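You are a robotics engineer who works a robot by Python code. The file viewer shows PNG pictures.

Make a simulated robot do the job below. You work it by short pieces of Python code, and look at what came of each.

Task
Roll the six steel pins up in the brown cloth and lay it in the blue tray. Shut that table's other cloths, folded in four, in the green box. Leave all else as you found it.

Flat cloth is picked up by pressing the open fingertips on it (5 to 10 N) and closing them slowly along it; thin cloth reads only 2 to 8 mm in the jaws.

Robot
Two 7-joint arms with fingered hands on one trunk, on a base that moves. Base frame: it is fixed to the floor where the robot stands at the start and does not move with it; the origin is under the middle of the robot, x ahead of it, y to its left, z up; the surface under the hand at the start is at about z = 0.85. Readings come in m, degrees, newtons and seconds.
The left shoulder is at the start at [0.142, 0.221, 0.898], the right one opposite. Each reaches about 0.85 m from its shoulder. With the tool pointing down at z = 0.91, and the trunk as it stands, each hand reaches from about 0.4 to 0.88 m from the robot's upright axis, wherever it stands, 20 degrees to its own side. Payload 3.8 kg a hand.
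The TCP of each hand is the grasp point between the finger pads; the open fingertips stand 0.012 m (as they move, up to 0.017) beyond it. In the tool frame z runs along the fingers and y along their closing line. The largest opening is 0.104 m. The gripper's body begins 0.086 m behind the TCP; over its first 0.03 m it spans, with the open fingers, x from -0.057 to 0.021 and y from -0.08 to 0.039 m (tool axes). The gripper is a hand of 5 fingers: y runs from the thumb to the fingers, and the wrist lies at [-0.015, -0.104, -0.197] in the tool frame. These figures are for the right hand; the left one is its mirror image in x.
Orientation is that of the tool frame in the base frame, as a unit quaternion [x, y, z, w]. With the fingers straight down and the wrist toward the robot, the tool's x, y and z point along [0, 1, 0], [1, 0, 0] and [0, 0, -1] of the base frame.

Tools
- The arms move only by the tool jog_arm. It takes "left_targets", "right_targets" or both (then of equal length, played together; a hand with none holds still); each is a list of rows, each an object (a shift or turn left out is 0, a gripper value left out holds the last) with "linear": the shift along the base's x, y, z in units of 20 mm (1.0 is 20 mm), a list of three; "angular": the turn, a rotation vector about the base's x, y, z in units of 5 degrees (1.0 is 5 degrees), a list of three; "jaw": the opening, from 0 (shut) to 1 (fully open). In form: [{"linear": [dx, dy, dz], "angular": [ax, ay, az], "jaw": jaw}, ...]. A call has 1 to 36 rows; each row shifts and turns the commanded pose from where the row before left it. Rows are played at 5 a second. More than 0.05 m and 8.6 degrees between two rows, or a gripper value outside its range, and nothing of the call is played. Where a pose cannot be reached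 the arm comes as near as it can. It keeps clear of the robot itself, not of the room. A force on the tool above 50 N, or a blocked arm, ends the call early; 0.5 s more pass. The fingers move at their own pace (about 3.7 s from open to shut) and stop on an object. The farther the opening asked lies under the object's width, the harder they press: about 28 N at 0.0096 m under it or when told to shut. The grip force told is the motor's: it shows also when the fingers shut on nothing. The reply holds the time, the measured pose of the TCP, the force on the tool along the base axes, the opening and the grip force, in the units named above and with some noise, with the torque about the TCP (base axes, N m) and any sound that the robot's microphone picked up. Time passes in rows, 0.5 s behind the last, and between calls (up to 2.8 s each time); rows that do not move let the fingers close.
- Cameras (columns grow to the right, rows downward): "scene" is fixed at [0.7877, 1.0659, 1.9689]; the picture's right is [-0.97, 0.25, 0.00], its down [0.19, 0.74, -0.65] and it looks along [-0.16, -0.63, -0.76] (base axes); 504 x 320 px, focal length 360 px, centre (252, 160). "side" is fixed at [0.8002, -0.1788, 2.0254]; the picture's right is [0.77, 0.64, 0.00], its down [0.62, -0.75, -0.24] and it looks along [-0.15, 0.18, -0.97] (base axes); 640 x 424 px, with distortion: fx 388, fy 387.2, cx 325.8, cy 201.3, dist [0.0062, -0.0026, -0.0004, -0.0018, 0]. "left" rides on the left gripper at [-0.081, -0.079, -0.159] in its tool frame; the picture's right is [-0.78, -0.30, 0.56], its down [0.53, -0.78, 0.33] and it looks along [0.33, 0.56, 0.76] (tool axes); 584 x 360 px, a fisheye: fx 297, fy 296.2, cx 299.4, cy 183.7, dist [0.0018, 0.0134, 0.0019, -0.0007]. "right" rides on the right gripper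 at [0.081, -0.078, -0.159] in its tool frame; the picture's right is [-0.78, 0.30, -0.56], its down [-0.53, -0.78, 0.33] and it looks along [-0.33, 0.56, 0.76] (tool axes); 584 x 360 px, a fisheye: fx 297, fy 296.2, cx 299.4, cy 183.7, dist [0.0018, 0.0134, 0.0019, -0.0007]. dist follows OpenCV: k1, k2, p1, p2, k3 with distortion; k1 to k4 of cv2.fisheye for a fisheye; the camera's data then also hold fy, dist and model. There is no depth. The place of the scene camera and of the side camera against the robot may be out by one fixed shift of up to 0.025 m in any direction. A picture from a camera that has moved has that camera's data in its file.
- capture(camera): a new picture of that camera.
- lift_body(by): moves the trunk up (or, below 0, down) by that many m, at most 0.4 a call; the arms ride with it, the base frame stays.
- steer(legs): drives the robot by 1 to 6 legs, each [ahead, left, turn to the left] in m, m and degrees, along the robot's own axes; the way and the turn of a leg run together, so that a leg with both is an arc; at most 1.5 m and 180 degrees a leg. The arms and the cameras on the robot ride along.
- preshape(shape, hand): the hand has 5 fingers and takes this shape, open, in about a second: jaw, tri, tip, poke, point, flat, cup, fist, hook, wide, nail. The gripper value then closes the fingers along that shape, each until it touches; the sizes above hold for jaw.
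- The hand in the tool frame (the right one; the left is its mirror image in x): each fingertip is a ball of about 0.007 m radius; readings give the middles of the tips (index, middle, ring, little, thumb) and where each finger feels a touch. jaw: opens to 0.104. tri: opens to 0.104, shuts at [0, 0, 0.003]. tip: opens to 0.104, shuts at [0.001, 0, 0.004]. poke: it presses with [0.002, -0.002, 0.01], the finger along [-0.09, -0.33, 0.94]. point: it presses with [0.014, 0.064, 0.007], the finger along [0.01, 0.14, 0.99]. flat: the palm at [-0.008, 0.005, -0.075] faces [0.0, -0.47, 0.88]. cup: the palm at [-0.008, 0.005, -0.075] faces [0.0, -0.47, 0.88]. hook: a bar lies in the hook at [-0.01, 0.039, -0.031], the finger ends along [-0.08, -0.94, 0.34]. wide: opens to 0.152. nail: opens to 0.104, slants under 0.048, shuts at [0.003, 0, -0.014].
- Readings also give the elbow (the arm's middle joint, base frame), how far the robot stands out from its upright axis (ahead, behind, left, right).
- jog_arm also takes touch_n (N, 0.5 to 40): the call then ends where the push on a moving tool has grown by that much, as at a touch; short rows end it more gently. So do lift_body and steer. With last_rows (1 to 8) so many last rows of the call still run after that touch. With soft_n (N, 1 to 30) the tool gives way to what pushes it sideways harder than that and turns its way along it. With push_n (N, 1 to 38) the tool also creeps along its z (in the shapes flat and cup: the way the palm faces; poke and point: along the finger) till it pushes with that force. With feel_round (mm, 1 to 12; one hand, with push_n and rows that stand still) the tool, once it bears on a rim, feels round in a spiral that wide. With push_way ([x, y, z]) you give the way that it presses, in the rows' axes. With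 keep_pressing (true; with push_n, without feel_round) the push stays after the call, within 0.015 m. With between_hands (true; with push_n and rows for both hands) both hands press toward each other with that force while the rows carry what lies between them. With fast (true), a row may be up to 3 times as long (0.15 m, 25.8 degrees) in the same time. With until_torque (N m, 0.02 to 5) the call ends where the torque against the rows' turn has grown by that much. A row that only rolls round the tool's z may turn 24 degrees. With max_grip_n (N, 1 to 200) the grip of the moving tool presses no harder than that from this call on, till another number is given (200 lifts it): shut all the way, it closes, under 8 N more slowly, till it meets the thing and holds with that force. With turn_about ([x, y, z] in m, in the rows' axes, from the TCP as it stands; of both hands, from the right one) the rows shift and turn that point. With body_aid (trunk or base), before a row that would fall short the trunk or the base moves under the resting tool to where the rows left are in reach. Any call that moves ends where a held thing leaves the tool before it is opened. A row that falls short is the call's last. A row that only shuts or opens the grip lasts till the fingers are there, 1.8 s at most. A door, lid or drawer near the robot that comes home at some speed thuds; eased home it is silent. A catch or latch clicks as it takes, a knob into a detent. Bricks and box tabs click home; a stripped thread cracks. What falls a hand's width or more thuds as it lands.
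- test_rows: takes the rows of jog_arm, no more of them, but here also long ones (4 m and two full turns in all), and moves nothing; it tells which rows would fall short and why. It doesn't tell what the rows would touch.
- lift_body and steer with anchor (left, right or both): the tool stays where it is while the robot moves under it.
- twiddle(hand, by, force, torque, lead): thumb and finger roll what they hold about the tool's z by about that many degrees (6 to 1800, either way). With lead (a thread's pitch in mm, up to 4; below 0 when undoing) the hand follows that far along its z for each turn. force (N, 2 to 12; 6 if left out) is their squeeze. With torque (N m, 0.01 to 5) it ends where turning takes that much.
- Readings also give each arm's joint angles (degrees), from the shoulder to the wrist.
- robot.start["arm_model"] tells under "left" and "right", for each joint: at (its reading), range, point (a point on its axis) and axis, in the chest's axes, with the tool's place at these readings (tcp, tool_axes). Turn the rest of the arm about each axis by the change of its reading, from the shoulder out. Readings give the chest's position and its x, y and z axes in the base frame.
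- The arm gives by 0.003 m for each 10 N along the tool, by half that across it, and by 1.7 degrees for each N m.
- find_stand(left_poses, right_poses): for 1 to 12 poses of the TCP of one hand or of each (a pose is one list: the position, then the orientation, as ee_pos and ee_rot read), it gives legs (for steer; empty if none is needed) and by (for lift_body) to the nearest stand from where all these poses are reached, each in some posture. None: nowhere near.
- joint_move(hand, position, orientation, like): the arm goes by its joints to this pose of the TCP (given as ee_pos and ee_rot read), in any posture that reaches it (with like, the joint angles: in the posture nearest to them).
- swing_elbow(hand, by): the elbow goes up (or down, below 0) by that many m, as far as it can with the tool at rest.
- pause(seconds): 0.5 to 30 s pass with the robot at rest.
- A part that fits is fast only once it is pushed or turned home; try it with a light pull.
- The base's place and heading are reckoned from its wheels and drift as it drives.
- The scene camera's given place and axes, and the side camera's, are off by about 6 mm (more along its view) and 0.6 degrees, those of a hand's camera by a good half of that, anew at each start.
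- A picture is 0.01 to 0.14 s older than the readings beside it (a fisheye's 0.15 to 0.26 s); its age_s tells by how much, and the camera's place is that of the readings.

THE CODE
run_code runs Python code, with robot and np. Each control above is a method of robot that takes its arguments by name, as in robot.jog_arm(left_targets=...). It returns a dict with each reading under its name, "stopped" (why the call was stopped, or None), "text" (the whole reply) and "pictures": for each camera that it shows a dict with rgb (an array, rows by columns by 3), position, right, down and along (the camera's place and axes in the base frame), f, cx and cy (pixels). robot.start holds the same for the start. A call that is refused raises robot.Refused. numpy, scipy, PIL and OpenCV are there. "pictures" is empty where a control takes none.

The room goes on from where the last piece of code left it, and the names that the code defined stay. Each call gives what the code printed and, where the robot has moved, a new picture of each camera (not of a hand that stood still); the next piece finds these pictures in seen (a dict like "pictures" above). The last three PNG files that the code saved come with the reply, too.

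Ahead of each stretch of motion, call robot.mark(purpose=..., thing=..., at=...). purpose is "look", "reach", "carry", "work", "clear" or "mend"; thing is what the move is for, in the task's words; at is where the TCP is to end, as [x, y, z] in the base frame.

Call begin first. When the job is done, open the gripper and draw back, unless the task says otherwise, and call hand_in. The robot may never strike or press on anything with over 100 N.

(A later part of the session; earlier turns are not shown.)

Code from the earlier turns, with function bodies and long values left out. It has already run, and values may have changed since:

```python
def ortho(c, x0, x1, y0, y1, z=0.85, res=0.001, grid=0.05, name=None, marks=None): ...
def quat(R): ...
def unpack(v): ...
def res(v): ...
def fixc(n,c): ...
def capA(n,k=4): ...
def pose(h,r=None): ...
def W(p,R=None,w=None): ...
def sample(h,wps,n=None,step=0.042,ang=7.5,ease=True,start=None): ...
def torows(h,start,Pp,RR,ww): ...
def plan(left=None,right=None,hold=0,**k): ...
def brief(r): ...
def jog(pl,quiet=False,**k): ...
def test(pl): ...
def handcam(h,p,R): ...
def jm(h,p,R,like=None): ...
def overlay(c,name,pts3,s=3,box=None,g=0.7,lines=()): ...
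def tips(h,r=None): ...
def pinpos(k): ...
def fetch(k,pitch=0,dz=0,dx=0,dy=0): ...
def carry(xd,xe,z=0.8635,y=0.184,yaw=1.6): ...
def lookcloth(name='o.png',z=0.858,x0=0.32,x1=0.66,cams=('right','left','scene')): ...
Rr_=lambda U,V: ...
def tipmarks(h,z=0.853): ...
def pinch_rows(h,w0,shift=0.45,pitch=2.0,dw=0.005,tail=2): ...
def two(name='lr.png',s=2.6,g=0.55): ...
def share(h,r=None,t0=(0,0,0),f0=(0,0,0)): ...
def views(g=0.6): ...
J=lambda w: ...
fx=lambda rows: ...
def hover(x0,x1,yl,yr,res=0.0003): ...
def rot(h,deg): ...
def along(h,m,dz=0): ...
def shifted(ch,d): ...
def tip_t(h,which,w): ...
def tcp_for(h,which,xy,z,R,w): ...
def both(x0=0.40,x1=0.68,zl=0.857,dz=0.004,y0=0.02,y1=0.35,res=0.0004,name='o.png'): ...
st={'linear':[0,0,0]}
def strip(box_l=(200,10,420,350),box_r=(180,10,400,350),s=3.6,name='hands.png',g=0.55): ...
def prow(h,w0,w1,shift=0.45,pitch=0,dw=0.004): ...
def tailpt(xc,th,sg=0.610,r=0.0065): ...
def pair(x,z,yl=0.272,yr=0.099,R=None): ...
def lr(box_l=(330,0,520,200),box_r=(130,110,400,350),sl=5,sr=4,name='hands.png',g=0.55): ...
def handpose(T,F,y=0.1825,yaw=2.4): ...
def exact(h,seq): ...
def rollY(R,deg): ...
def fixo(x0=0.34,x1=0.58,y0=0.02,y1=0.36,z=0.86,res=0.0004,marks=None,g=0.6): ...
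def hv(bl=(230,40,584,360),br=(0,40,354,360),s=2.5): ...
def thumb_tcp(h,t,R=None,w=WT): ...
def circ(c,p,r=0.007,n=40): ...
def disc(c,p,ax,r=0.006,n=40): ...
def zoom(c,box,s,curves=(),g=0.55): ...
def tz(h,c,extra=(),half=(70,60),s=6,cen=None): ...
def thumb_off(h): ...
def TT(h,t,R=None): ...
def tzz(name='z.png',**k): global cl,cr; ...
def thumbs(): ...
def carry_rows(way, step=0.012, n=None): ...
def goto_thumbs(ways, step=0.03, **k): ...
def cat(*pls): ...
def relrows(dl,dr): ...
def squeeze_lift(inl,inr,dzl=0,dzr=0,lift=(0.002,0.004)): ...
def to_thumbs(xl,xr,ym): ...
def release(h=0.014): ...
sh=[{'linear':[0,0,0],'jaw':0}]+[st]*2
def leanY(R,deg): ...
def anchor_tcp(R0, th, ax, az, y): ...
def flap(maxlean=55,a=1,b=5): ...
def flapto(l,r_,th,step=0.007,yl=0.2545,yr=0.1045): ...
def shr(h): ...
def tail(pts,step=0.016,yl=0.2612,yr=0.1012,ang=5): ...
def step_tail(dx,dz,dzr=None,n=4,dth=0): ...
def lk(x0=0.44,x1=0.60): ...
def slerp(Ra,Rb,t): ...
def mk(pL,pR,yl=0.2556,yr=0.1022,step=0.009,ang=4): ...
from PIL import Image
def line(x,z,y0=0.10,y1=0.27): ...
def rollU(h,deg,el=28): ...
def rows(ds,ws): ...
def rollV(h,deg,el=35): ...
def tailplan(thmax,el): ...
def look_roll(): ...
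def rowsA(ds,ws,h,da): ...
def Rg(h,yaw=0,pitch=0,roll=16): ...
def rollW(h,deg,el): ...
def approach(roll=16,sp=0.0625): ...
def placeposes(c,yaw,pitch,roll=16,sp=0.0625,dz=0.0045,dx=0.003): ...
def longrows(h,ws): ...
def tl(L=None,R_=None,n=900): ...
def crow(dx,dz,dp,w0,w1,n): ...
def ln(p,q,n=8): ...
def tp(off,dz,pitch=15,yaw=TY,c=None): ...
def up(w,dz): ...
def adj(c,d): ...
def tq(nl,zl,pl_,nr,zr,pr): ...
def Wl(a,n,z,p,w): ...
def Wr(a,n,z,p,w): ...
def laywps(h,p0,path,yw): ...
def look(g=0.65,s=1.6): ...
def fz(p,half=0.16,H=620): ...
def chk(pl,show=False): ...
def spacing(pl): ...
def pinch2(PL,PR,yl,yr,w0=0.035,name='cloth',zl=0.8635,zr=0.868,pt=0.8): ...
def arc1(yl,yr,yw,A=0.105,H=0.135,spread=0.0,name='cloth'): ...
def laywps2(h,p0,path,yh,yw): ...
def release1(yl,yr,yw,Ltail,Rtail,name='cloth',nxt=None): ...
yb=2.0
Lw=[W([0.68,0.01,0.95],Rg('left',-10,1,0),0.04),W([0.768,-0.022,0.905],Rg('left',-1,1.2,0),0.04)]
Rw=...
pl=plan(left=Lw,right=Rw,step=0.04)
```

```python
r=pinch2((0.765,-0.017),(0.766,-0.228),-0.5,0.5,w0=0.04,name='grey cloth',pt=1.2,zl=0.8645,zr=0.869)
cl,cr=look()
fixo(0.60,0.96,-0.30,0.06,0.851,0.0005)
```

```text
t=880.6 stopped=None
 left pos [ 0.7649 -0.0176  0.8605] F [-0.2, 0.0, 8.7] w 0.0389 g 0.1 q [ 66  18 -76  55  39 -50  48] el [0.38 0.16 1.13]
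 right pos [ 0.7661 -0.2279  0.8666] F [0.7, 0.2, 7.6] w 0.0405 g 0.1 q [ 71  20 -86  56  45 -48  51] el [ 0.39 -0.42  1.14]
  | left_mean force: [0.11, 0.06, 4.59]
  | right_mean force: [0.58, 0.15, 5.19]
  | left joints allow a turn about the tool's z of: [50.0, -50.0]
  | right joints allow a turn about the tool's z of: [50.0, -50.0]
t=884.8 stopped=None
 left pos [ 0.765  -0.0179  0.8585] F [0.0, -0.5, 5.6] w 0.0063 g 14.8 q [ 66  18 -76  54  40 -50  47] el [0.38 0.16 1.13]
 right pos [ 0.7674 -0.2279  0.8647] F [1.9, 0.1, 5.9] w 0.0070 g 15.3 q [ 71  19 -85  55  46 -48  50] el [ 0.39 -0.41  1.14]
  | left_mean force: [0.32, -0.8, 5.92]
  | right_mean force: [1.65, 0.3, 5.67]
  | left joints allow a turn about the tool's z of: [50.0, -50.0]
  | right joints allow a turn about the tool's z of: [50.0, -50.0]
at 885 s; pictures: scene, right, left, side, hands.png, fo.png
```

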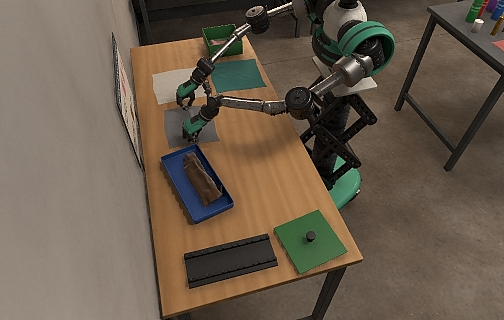

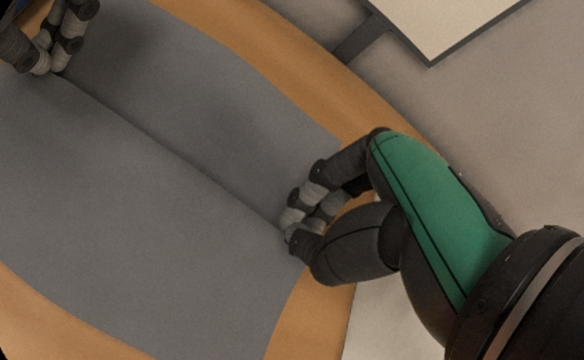

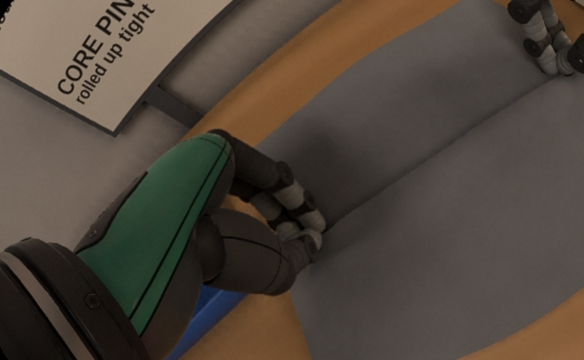

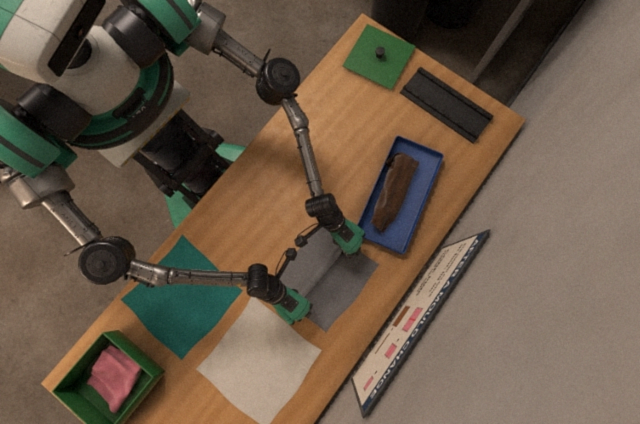

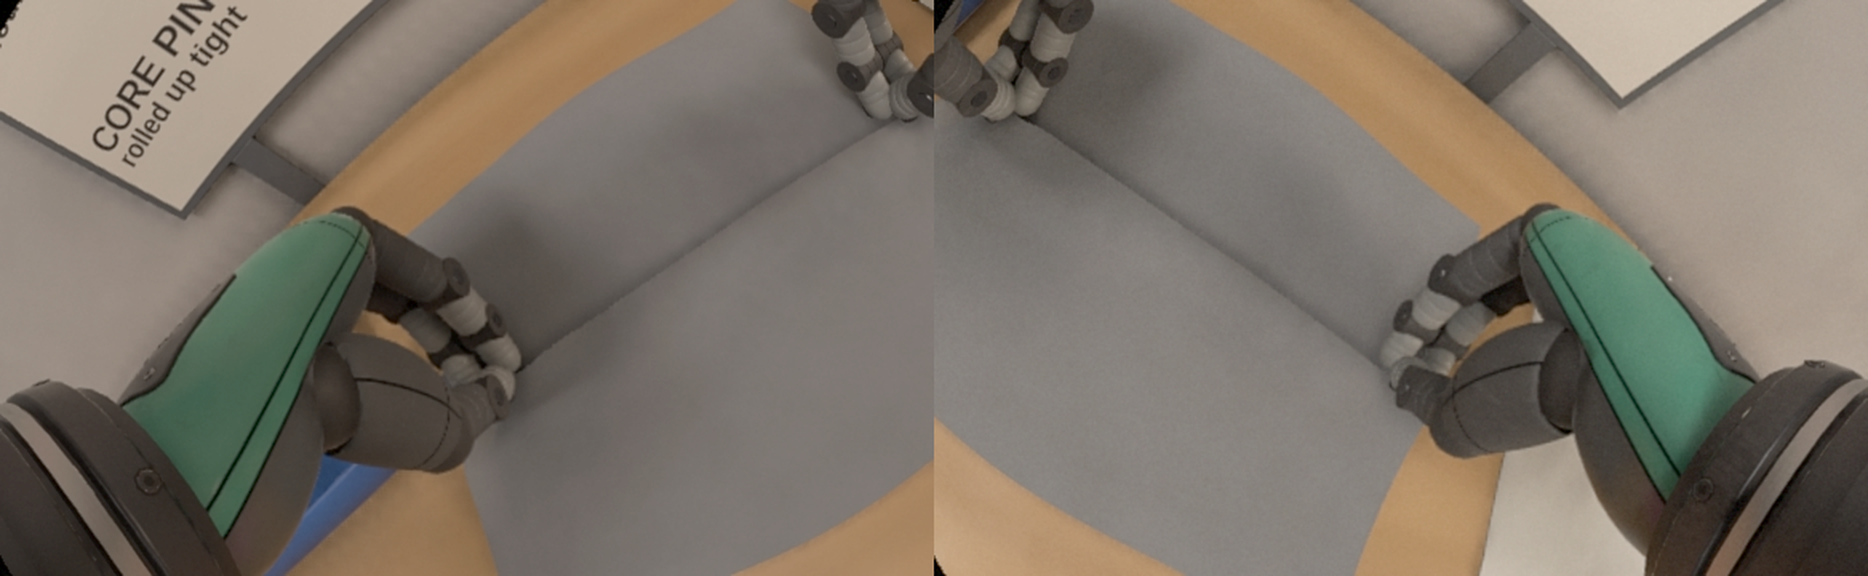

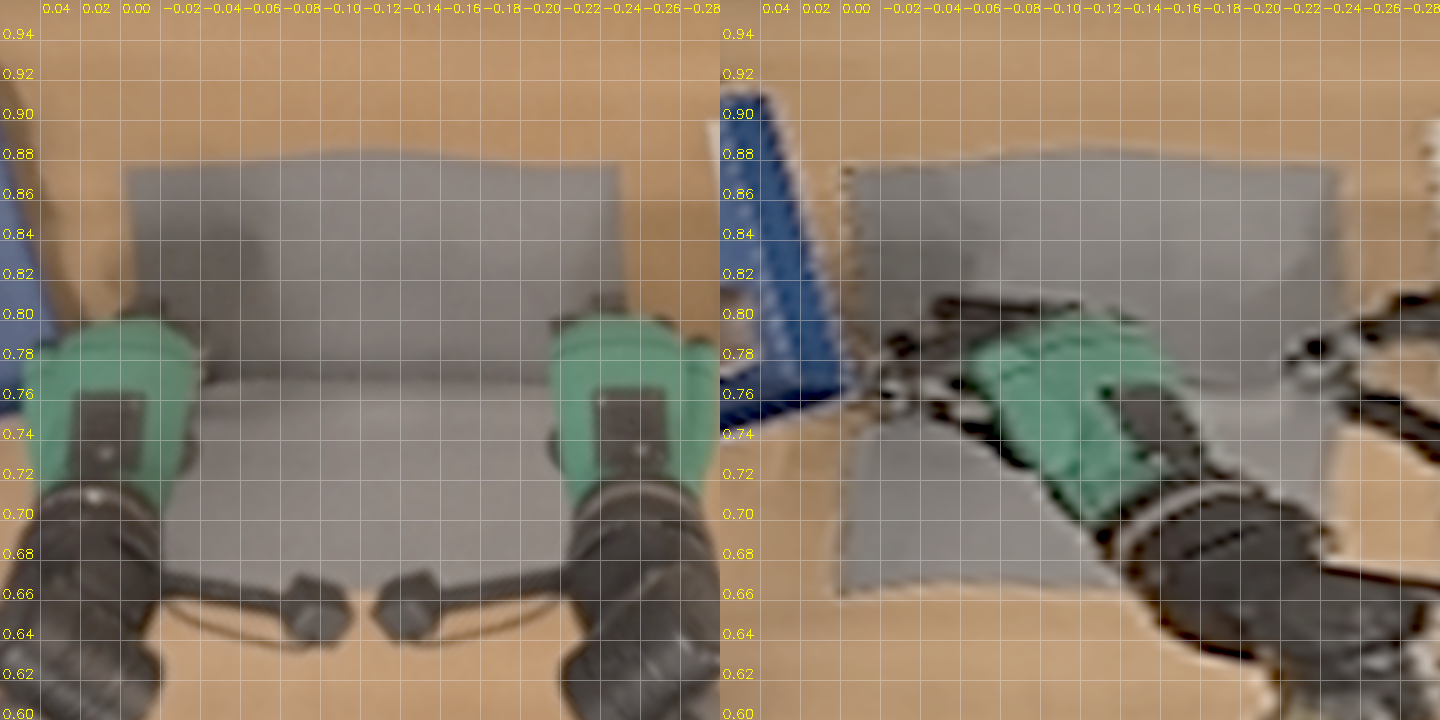

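```python
pL0,_=pose('left'); pR0,_=pose('right')
upath=[(0,0.872,0.5),(-0.010,0.905,4),(-0.04,0.95,13),(-0.08,0.985,23),(-0.11,0.996,31),(-0.126,0.988,35)]
pl=plan(left=laywps2('left',pL0,upath,-0.5,0.3),right=laywps2('right',pR0,upath,0.5,0.3),step=0.02)
robot.mark(purpose='work',thing='grey cloth',at=[0.51,-0.018,0.876])
if chk(pl): r=jog(pl)
cl,cr=look()
fz([0.65,-0.12,0.92],0.18)
```

```text
t=886.0 stopped=stopped in row 3 (right hand): the held thing left the tool; the commanded pose is now the measured one
 left pos [ 0.7566 -0.017   0.8987] F [0.2, -0.3, 0.5] w 0.0037 g 15.0 q [ 67  24 -75  67  36 -56  52] el [0.38 0.19 1.13]
 right pos [ 0.7576 -0.2284  0.9034] F [0.3, 0.0, 0.1] w 0.0000 g 2.9 q [ 73  25 -84  68  41 -54  56] el [ 0.38 -0.44  1.16]
  | left joints allow a turn about the tool's z of: [70.0, -60.0]
  | right joints allow a turn about the tool's z of: [60.0, -70.0]
  | stopped in row 3 (right hand): the held thing left the tool; the commanded pose is now the measured one
at 887 s; pictures: scene, right, left, side, hands.png, fz.png
```

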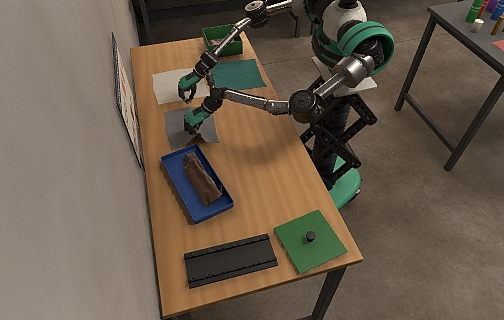

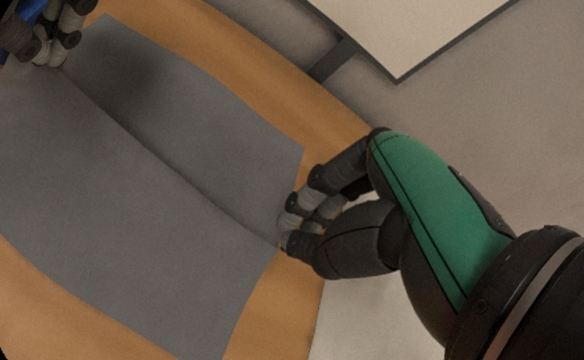

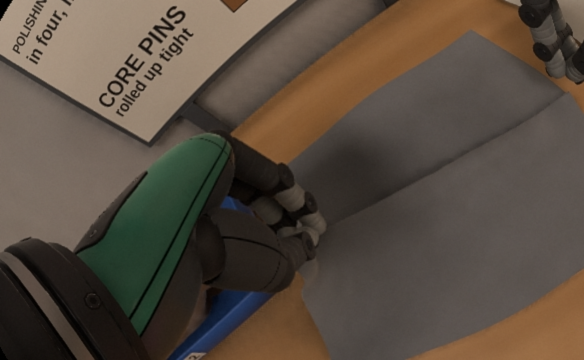

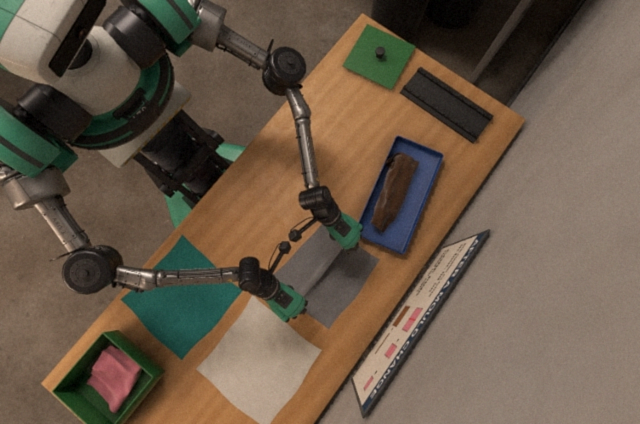

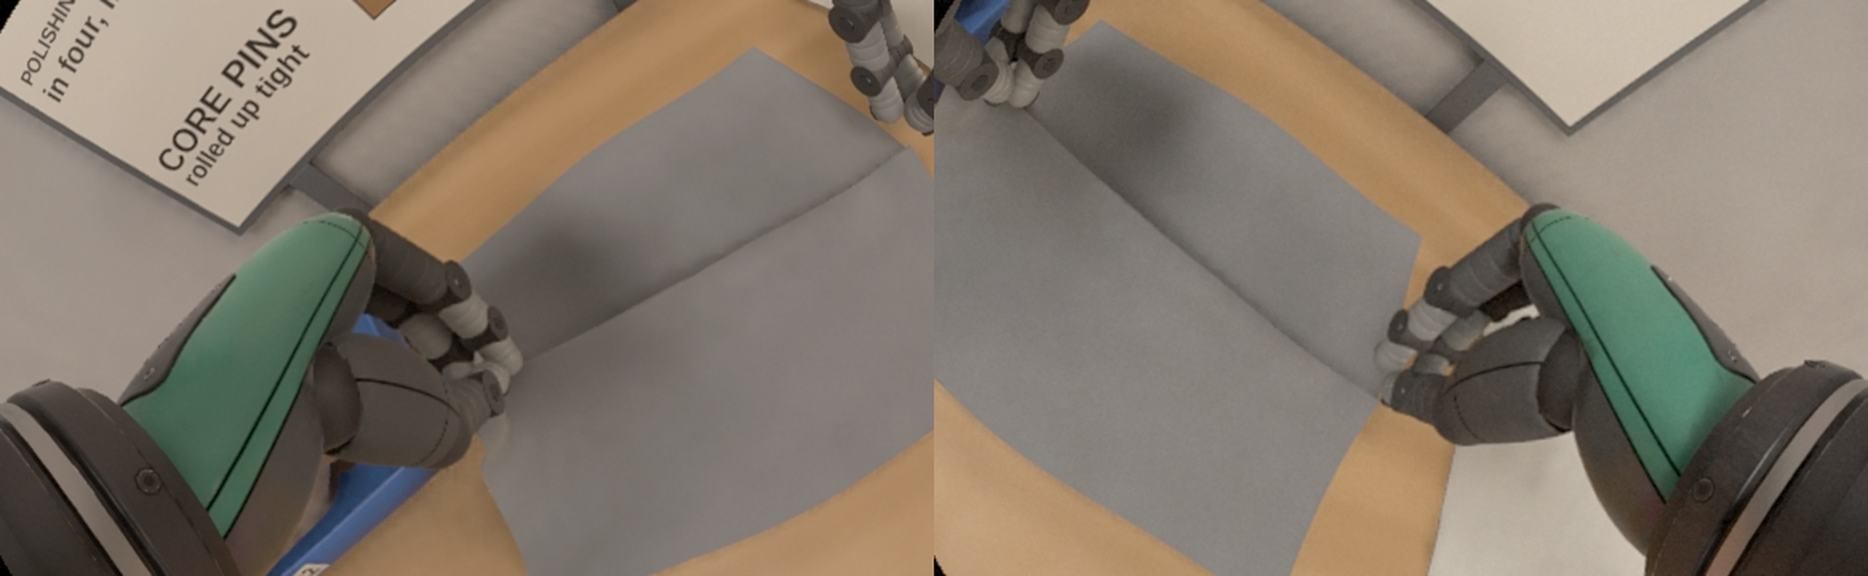

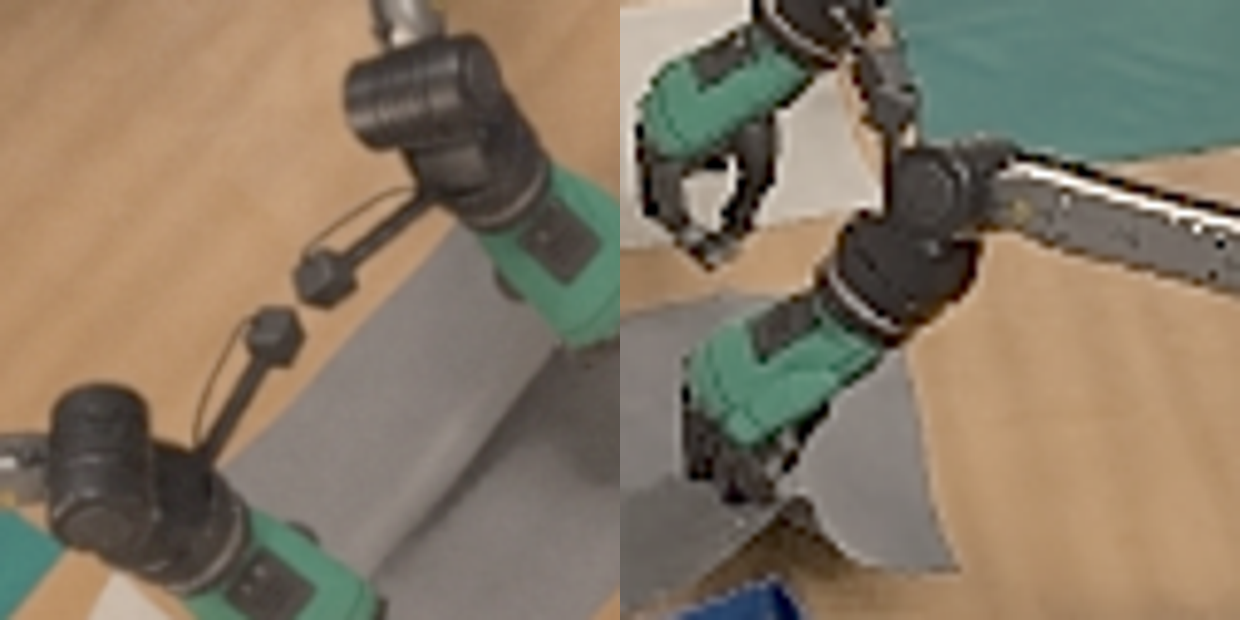

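```python
robot.mark(purpose='mend',thing='grey cloth',at=[0.762,-0.018,0.862])
pl=plan(left=[W([0.762,-0.0175,0.878],Rg('left',-0.5,1.2,0))],right=[W([0.764,-0.226,0.89],Rg('right',0.5,1.2,0),0.03)],step=0.015)
r=jog(pl,quiet=True)
op=[{'jaw':0.055/0.104}]
r=jog(dict(left_targets=op,right_targets=op))
cl,cr=look()
both(0.60,0.96,0.851,0.005,-0.30,0.06,0.0005)
fixo(0.60,0.96,-0.30,0.06,0.851,0.0005)
```

```text
t=889.0 stopped=None
 left pos [ 0.7615 -0.0177  0.8787] F [0.0, 0.2, 0.2] w 0.0559 g 0.1 q [ 67  21 -75  60  38 -54  48] el [0.38 0.17 1.13]
 right pos [ 0.7631 -0.2261  0.8904] F [0.6, 0.3, 0.4] w 0.0532 g 0.0 q [ 72  22 -84  62  44 -52  52] el [ 0.39 -0.43  1.15]
  | left_mean force: [0.02, 0.13, 0.13]
  | right_mean force: [0.52, 0.33, 0.32]
  | left joints allow a turn about the tool's z of: [60.0, -50.0]
  | right joints allow a turn about the tool's z of: [50.0, -60.0]
at 889 s; pictures: scene, right, left, side, hands.png, o.png, fo.png
```

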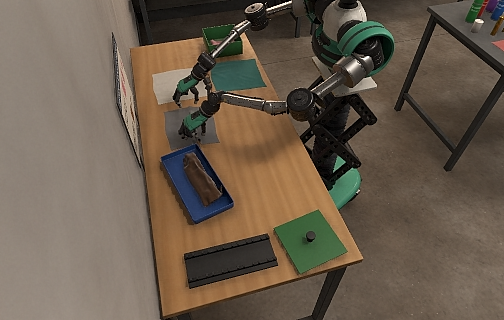

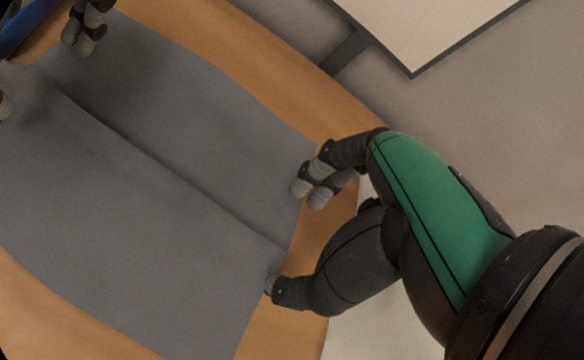

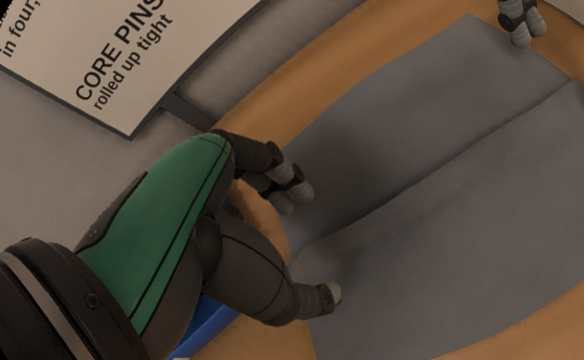

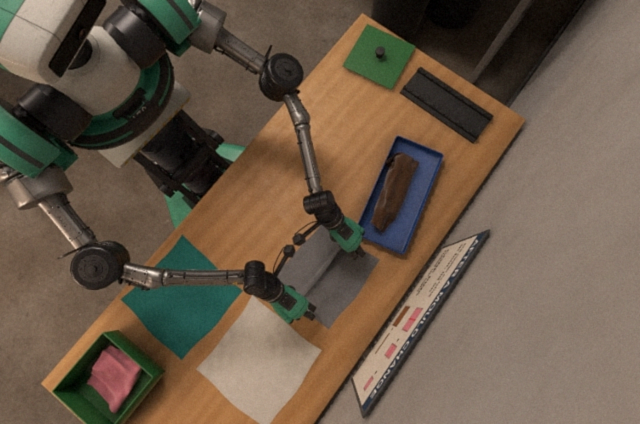

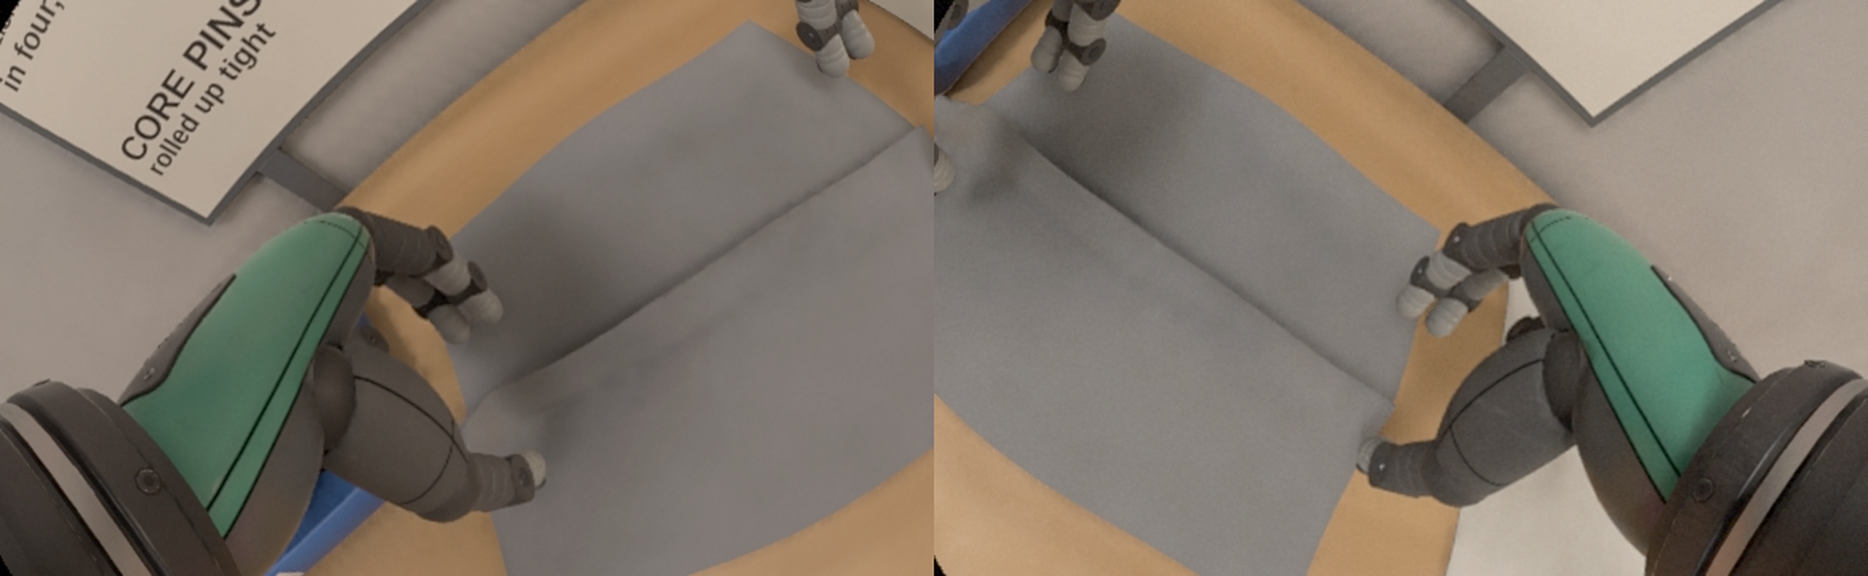

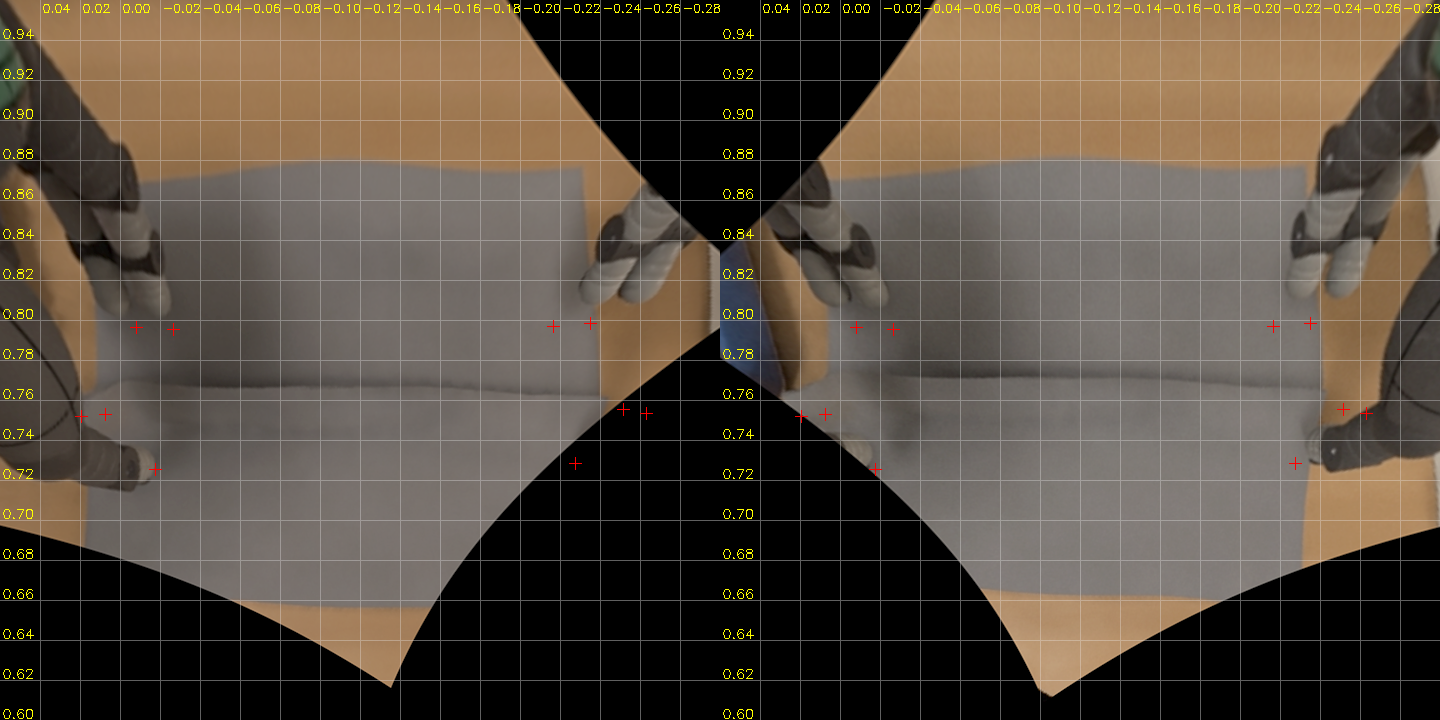

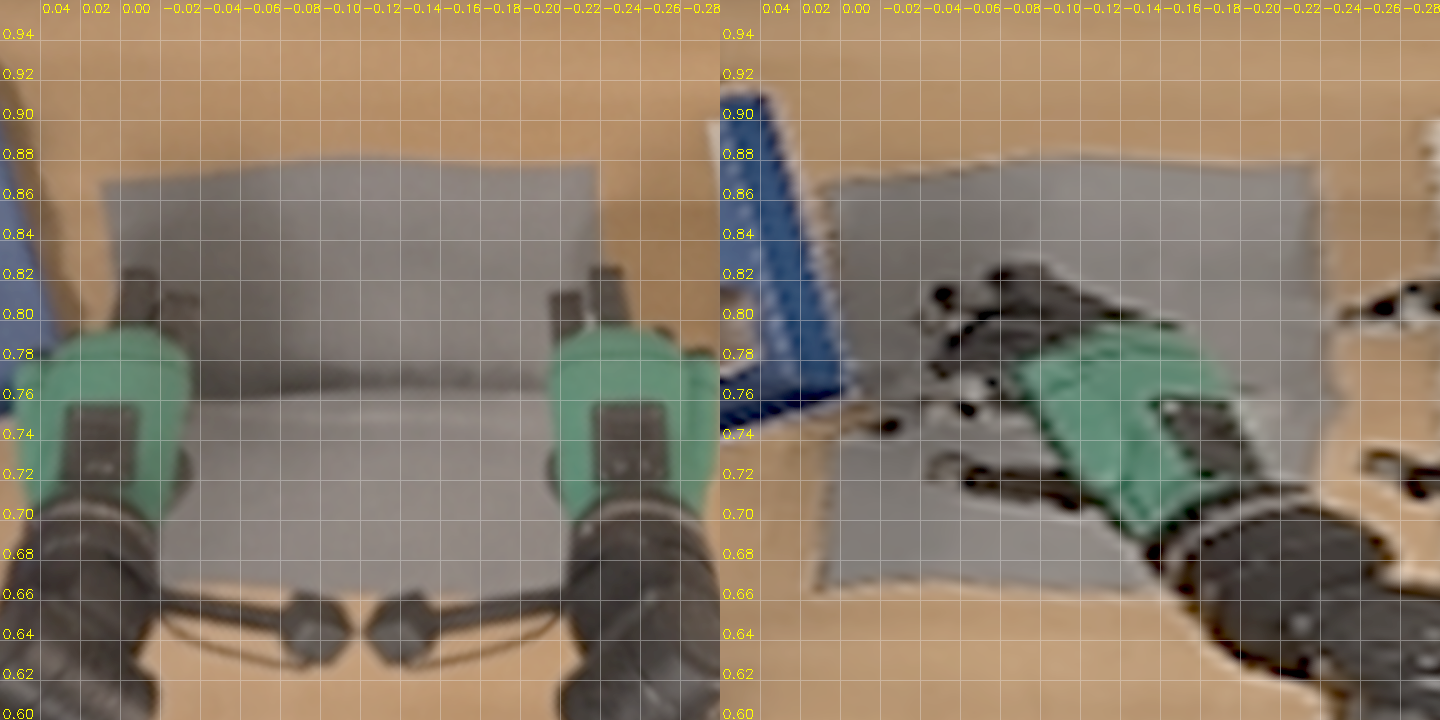

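```python
def pinch2(PL,PR,yl,yr,w0=0.035,name='cloth',zl=0.8635,zr=0.868,pt=0.8,purpose='reach'):
    pl=plan(left=[W([PL[0],PL[1],zl+0.012],Rg('left',yl,pt,0),w0),W([PL[0],PL[1],zl],Rg('left',yl,pt,0),w0)],
            right=[W([PR[0],PR[1],zr+0.012],Rg('right',yr,pt,0),w0),W([PR[0],PR[1],zr],Rg('right',yr,pt,0),w0)])
    if not chk(pl): return None
    robot.mark(purpose=purpose,thing=name,at=[PL[0],PL[1],zl])
    r=jog(pl,quiet=True)
    r=jog(dict(left_targets=[st]*3,right_targets=[st]*3),push_n=9)
    robot.mark(purpose='work',thing=name,at=[PL[0],PL[1],zl])
    r=jog(dict(left_targets=prow('left',w0,0.016,shift=0,pitch=-0.7),right_targets=prow('right',w0,0.016,shift=0,pitch=-0.7)),push_n=9,quiet=True)
    r=jog(dict(left_targets=sh,right_targets=sh),push_n=5,max_grip_n=15)
    return r
r=pinch2((0.763,-0.009),(0.765,-0.218),-1,1.5,w0=0.045,name='grey cloth',pt=1.2,zl=0.864,zr=0.869,purpose='mend')
cl,cr=look()
fixo(0.60,0.96,-0.30,0.06,0.851,0.0005)
```

```text
t=891.4 stopped=None
 left pos [ 0.7625 -0.0096  0.8604] F [0.2, 0.0, 9.5] w 0.0445 g 0.1 q [ 65  19 -75  56  39 -50  46] el [0.38 0.17 1.12]
 right pos [ 0.7647 -0.217   0.8666] F [1.3, -0.2, 8.7] w 0.0442 g 0.1 q [ 70  18 -84  55  44 -49  50] el [ 0.39 -0.41  1.14]
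  | left_mean force: [0.4, 0.08, 4.87]
  | right_mean force: [1.18, -0.13, 5.42]
  | left joints allow a turn about the tool's z of: [50.0, -50.0]
  | right joints allow a turn about the tool's z of: [50.0, -50.0]
t=895.5 stopped=None
 left pos [ 0.7628 -0.0098  0.8593] F [0.0, -0.7, 6.7] w 0.0076 g 14.6 q [ 65  19 -74  56  39 -50  45] el [0.38 0.17 1.12]
 right pos [ 0.765  -0.2175  0.8652] F [0.3, -0.1, 5.1] w 0.0100 g 14.7 q [ 70  18 -84  55  44 -49  50] el [ 0.39 -0.41  1.14]
  | left_mean force: [0.68, -0.2, 7.18]
  | right_mean force: [1.01, -0.04, 6.46]
  | left joints allow a turn about the tool's z of: [50.0, -50.0]
  | right joints allow a turn about the tool's z of: [50.0, -50.0]
at 896 s; pictures: scene, right, left, side, hands.png, fo.png
```

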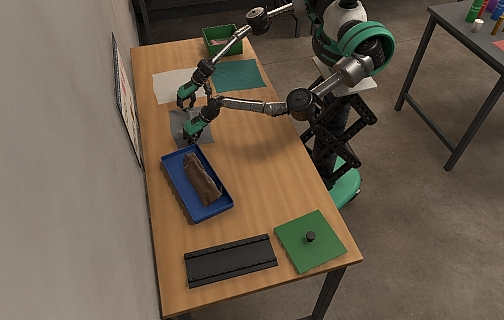

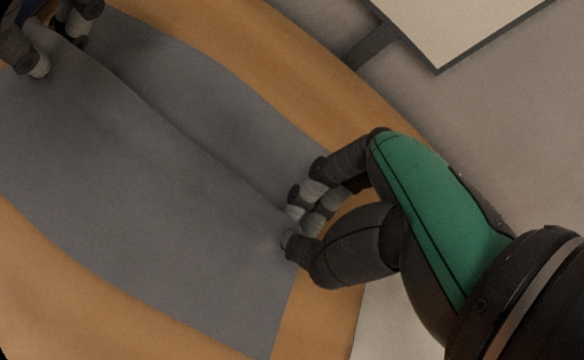

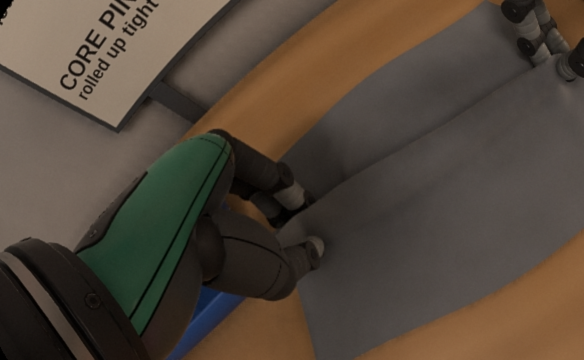

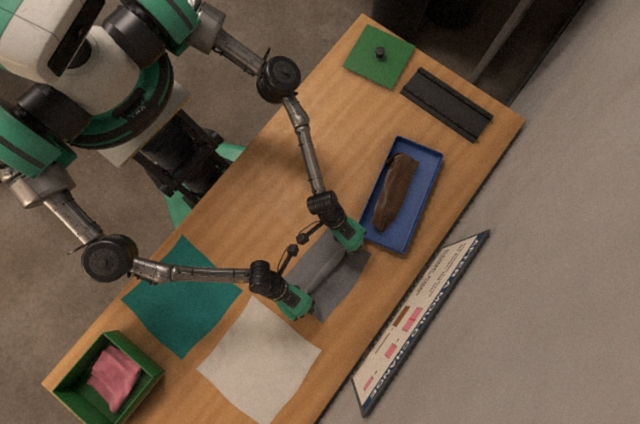

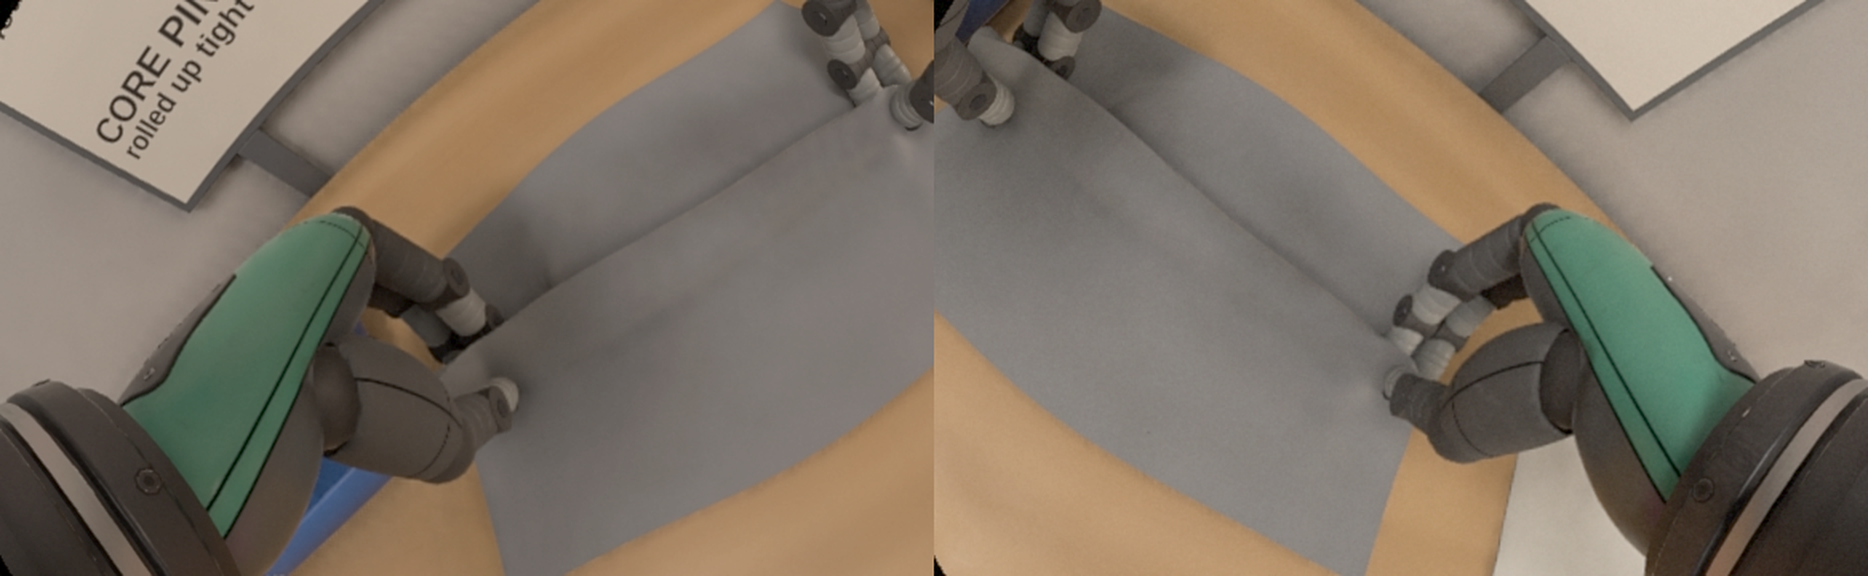

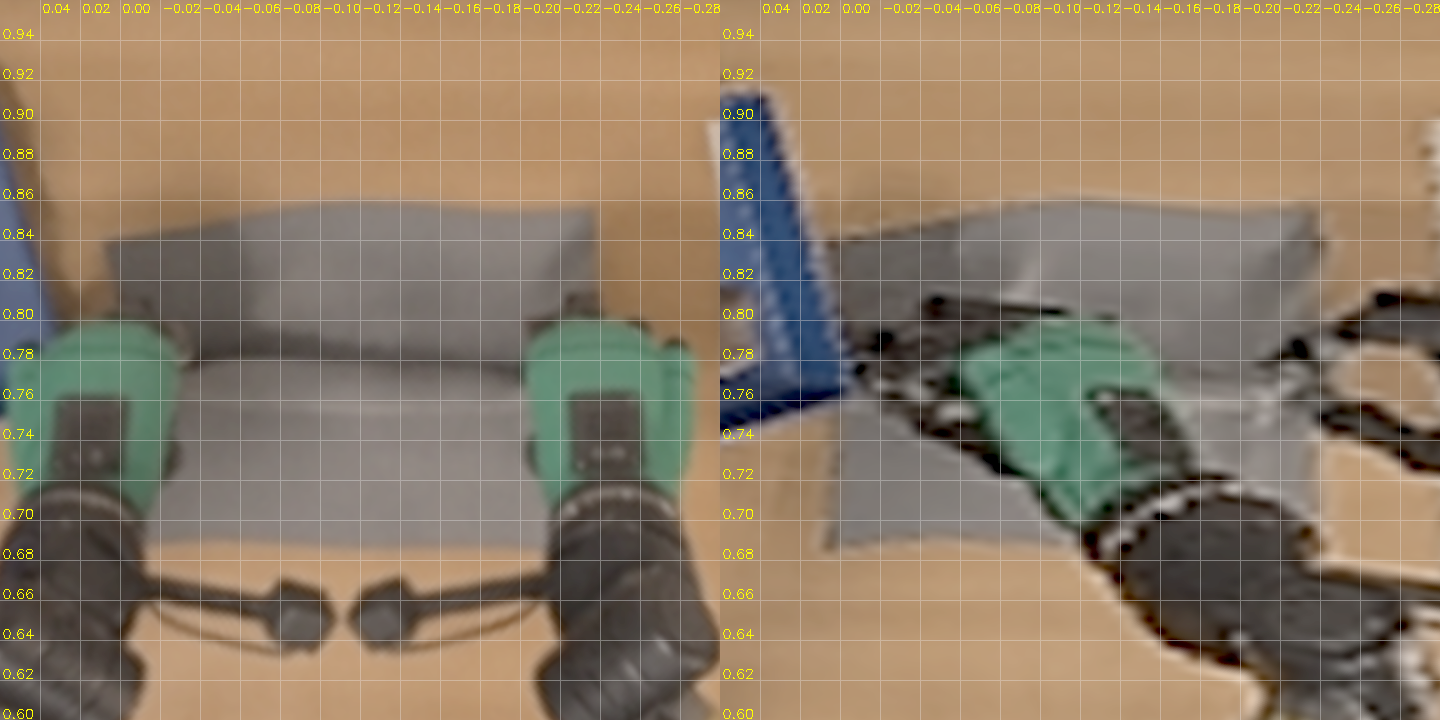

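```python
pL0,_=pose('left'); pR0,_=pose('right')
upath=[(0,0.872,0.5),(-0.010,0.90,4),(-0.04,0.94,14),(-0.075,0.965,24),(-0.10,0.970,31),(-0.116,0.962,35)]
pl=plan(left=laywps2('left',pL0,upath,-1,0.3),right=laywps2('right',pR0,upath,1.5,0.3),step=0.02)
robot.mark(purpose='work',thing='grey cloth',at=[0.555,-0.01,0.876])
if chk(pl): r=jog(pl)
cl,cr=look()
fz([0.65,-0.12,0.92],0.18)
```

```text
t=899.2 stopped=None
 left pos [ 0.6468 -0.0101  0.958 ] F [0.5, -1.6, 0.5] w 0.0034 g 15.5 q [ 50  47 -76 114 -15 -64  86] el [0.29 0.29 1.11]
 right pos [ 0.6492 -0.2187  0.9632] F [1.1, 2.1, 0.2] w 0.0063 g 15.2 q [ 60  46 -86 114 -12 -67  92] el [ 0.32 -0.53  1.13]
  | left joints allow a turn about the tool's z of: [80.0, -130.0]
  | right joints allow a turn about the tool's z of: [120.0, -90.0]
at 899 s; pictures: scene, right, left, side, hands.png, fz.png
```

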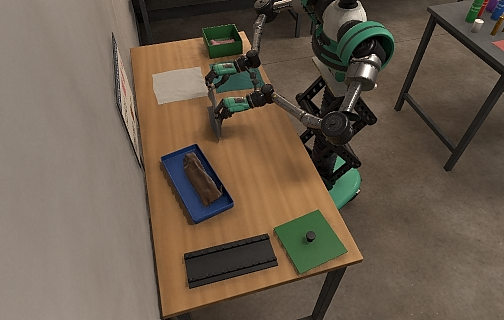

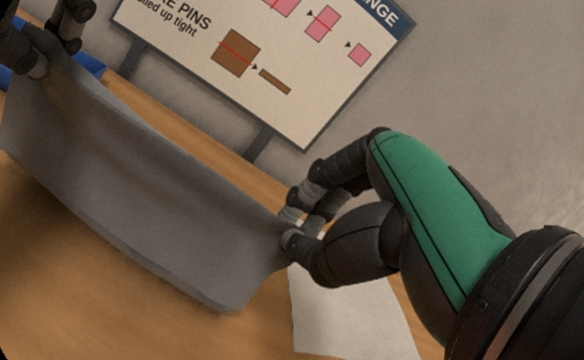

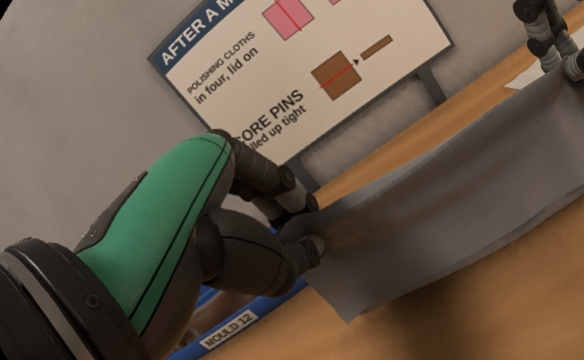

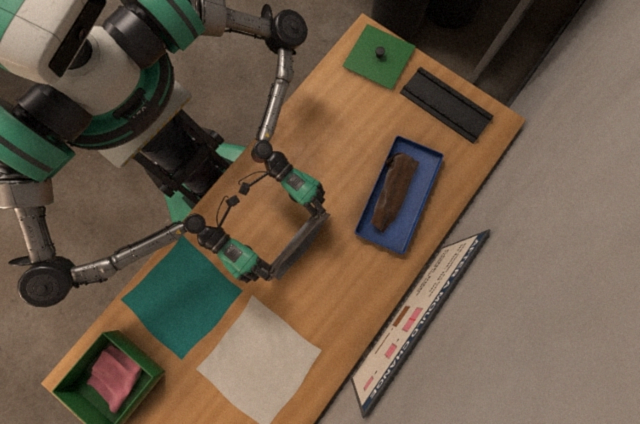

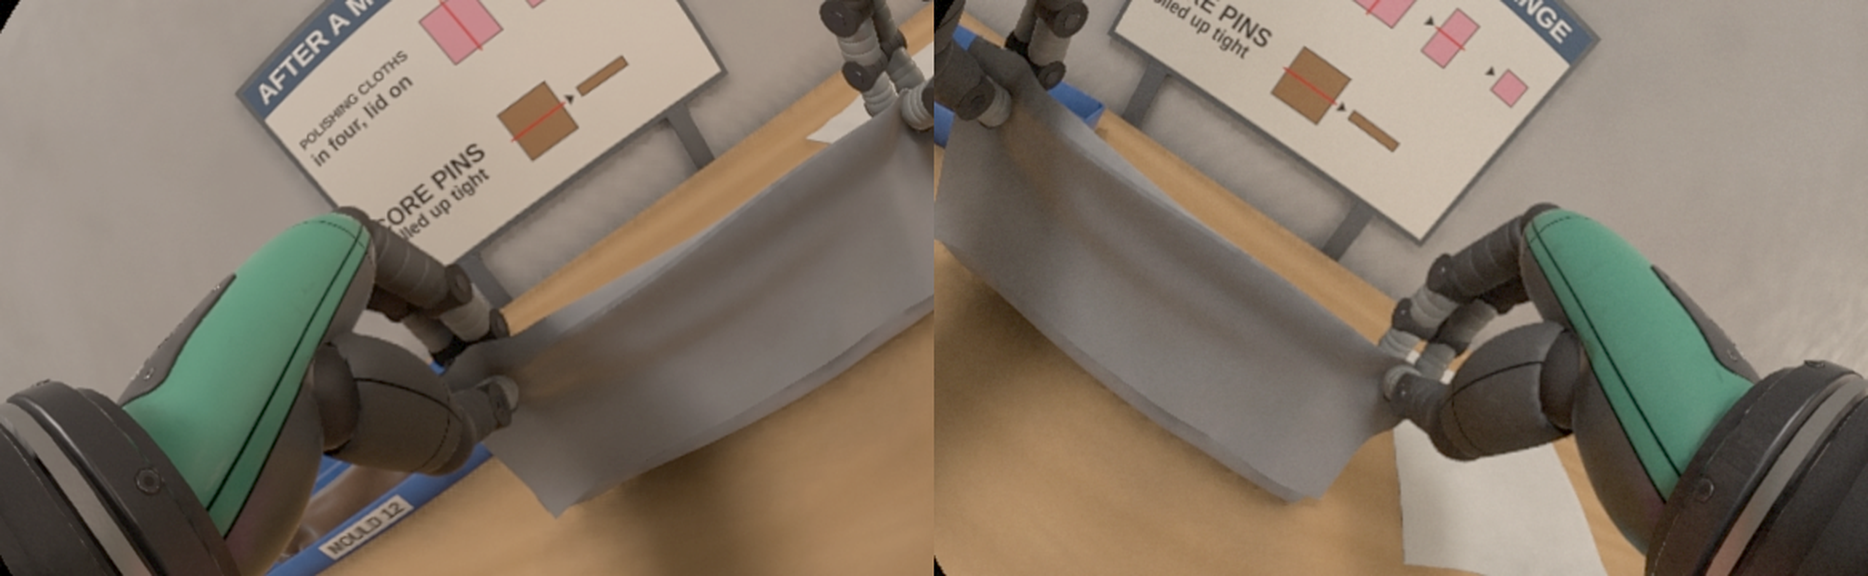

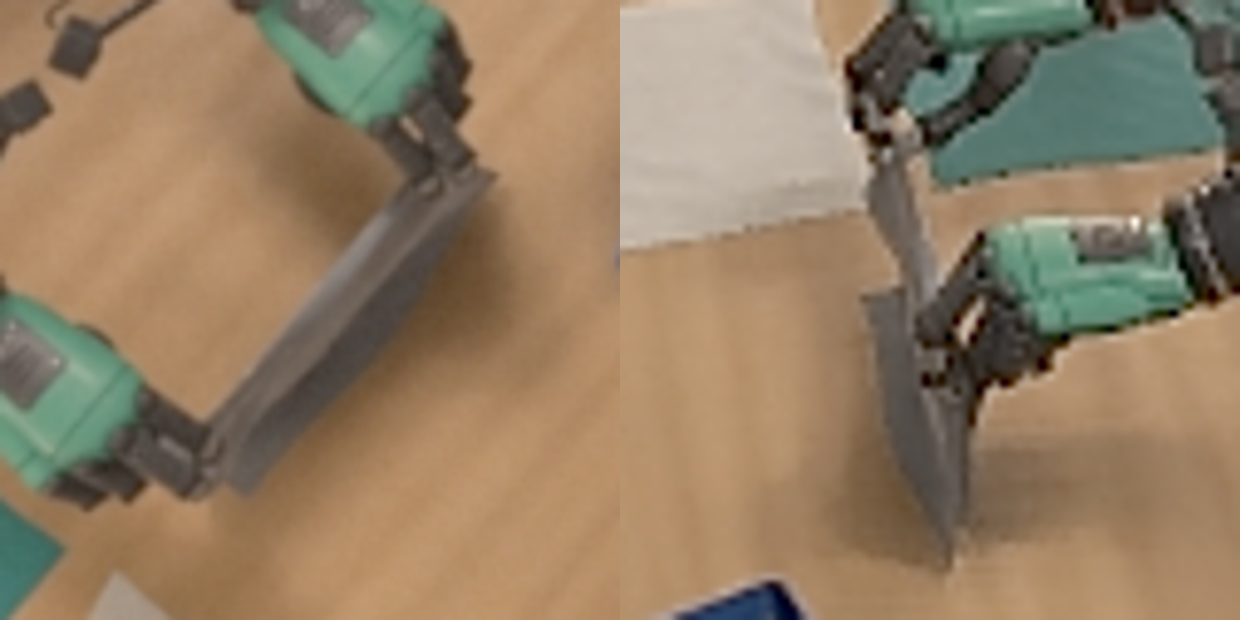

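```python
path=[(-0.132,0.950,37),(-0.165,0.935,38),(-0.195,0.907,39),(-0.216,0.878,40)]
pl=plan(left=laywps2('left',pL0,path,-1,0.3),right=laywps2('right',pR0,path,1.5,0.3),step=0.016)
if chk(pl): r=jog(pl)
cl,cr=look()
fixo(0.44,0.74,-0.30,0.06,0.855,0.0005)
```

```text
t=901.8 stopped=None
 left pos [ 0.5466 -0.0105  0.8777] F [0.3, -2.0, 0.7] w 0.0034 g 15.4 q [ 36  50 -85 118 -43 -71 102] el [0.24 0.3  1.07]
 right pos [ 0.5495 -0.2187  0.8821] F [1.0, 2.1, 0.2] w 0.0063 g 15.5 q [ 47  47 -97 118 -39 -76 105] el [ 0.28 -0.54  1.09]
  | left joints allow a turn about the tool's z of: [110.0, -160.0]
  | right joints allow a turn about the tool's z of: [150.0, -110.0]
at 902 s; pictures: scene, right, left, side, hands.png, fo.png
```

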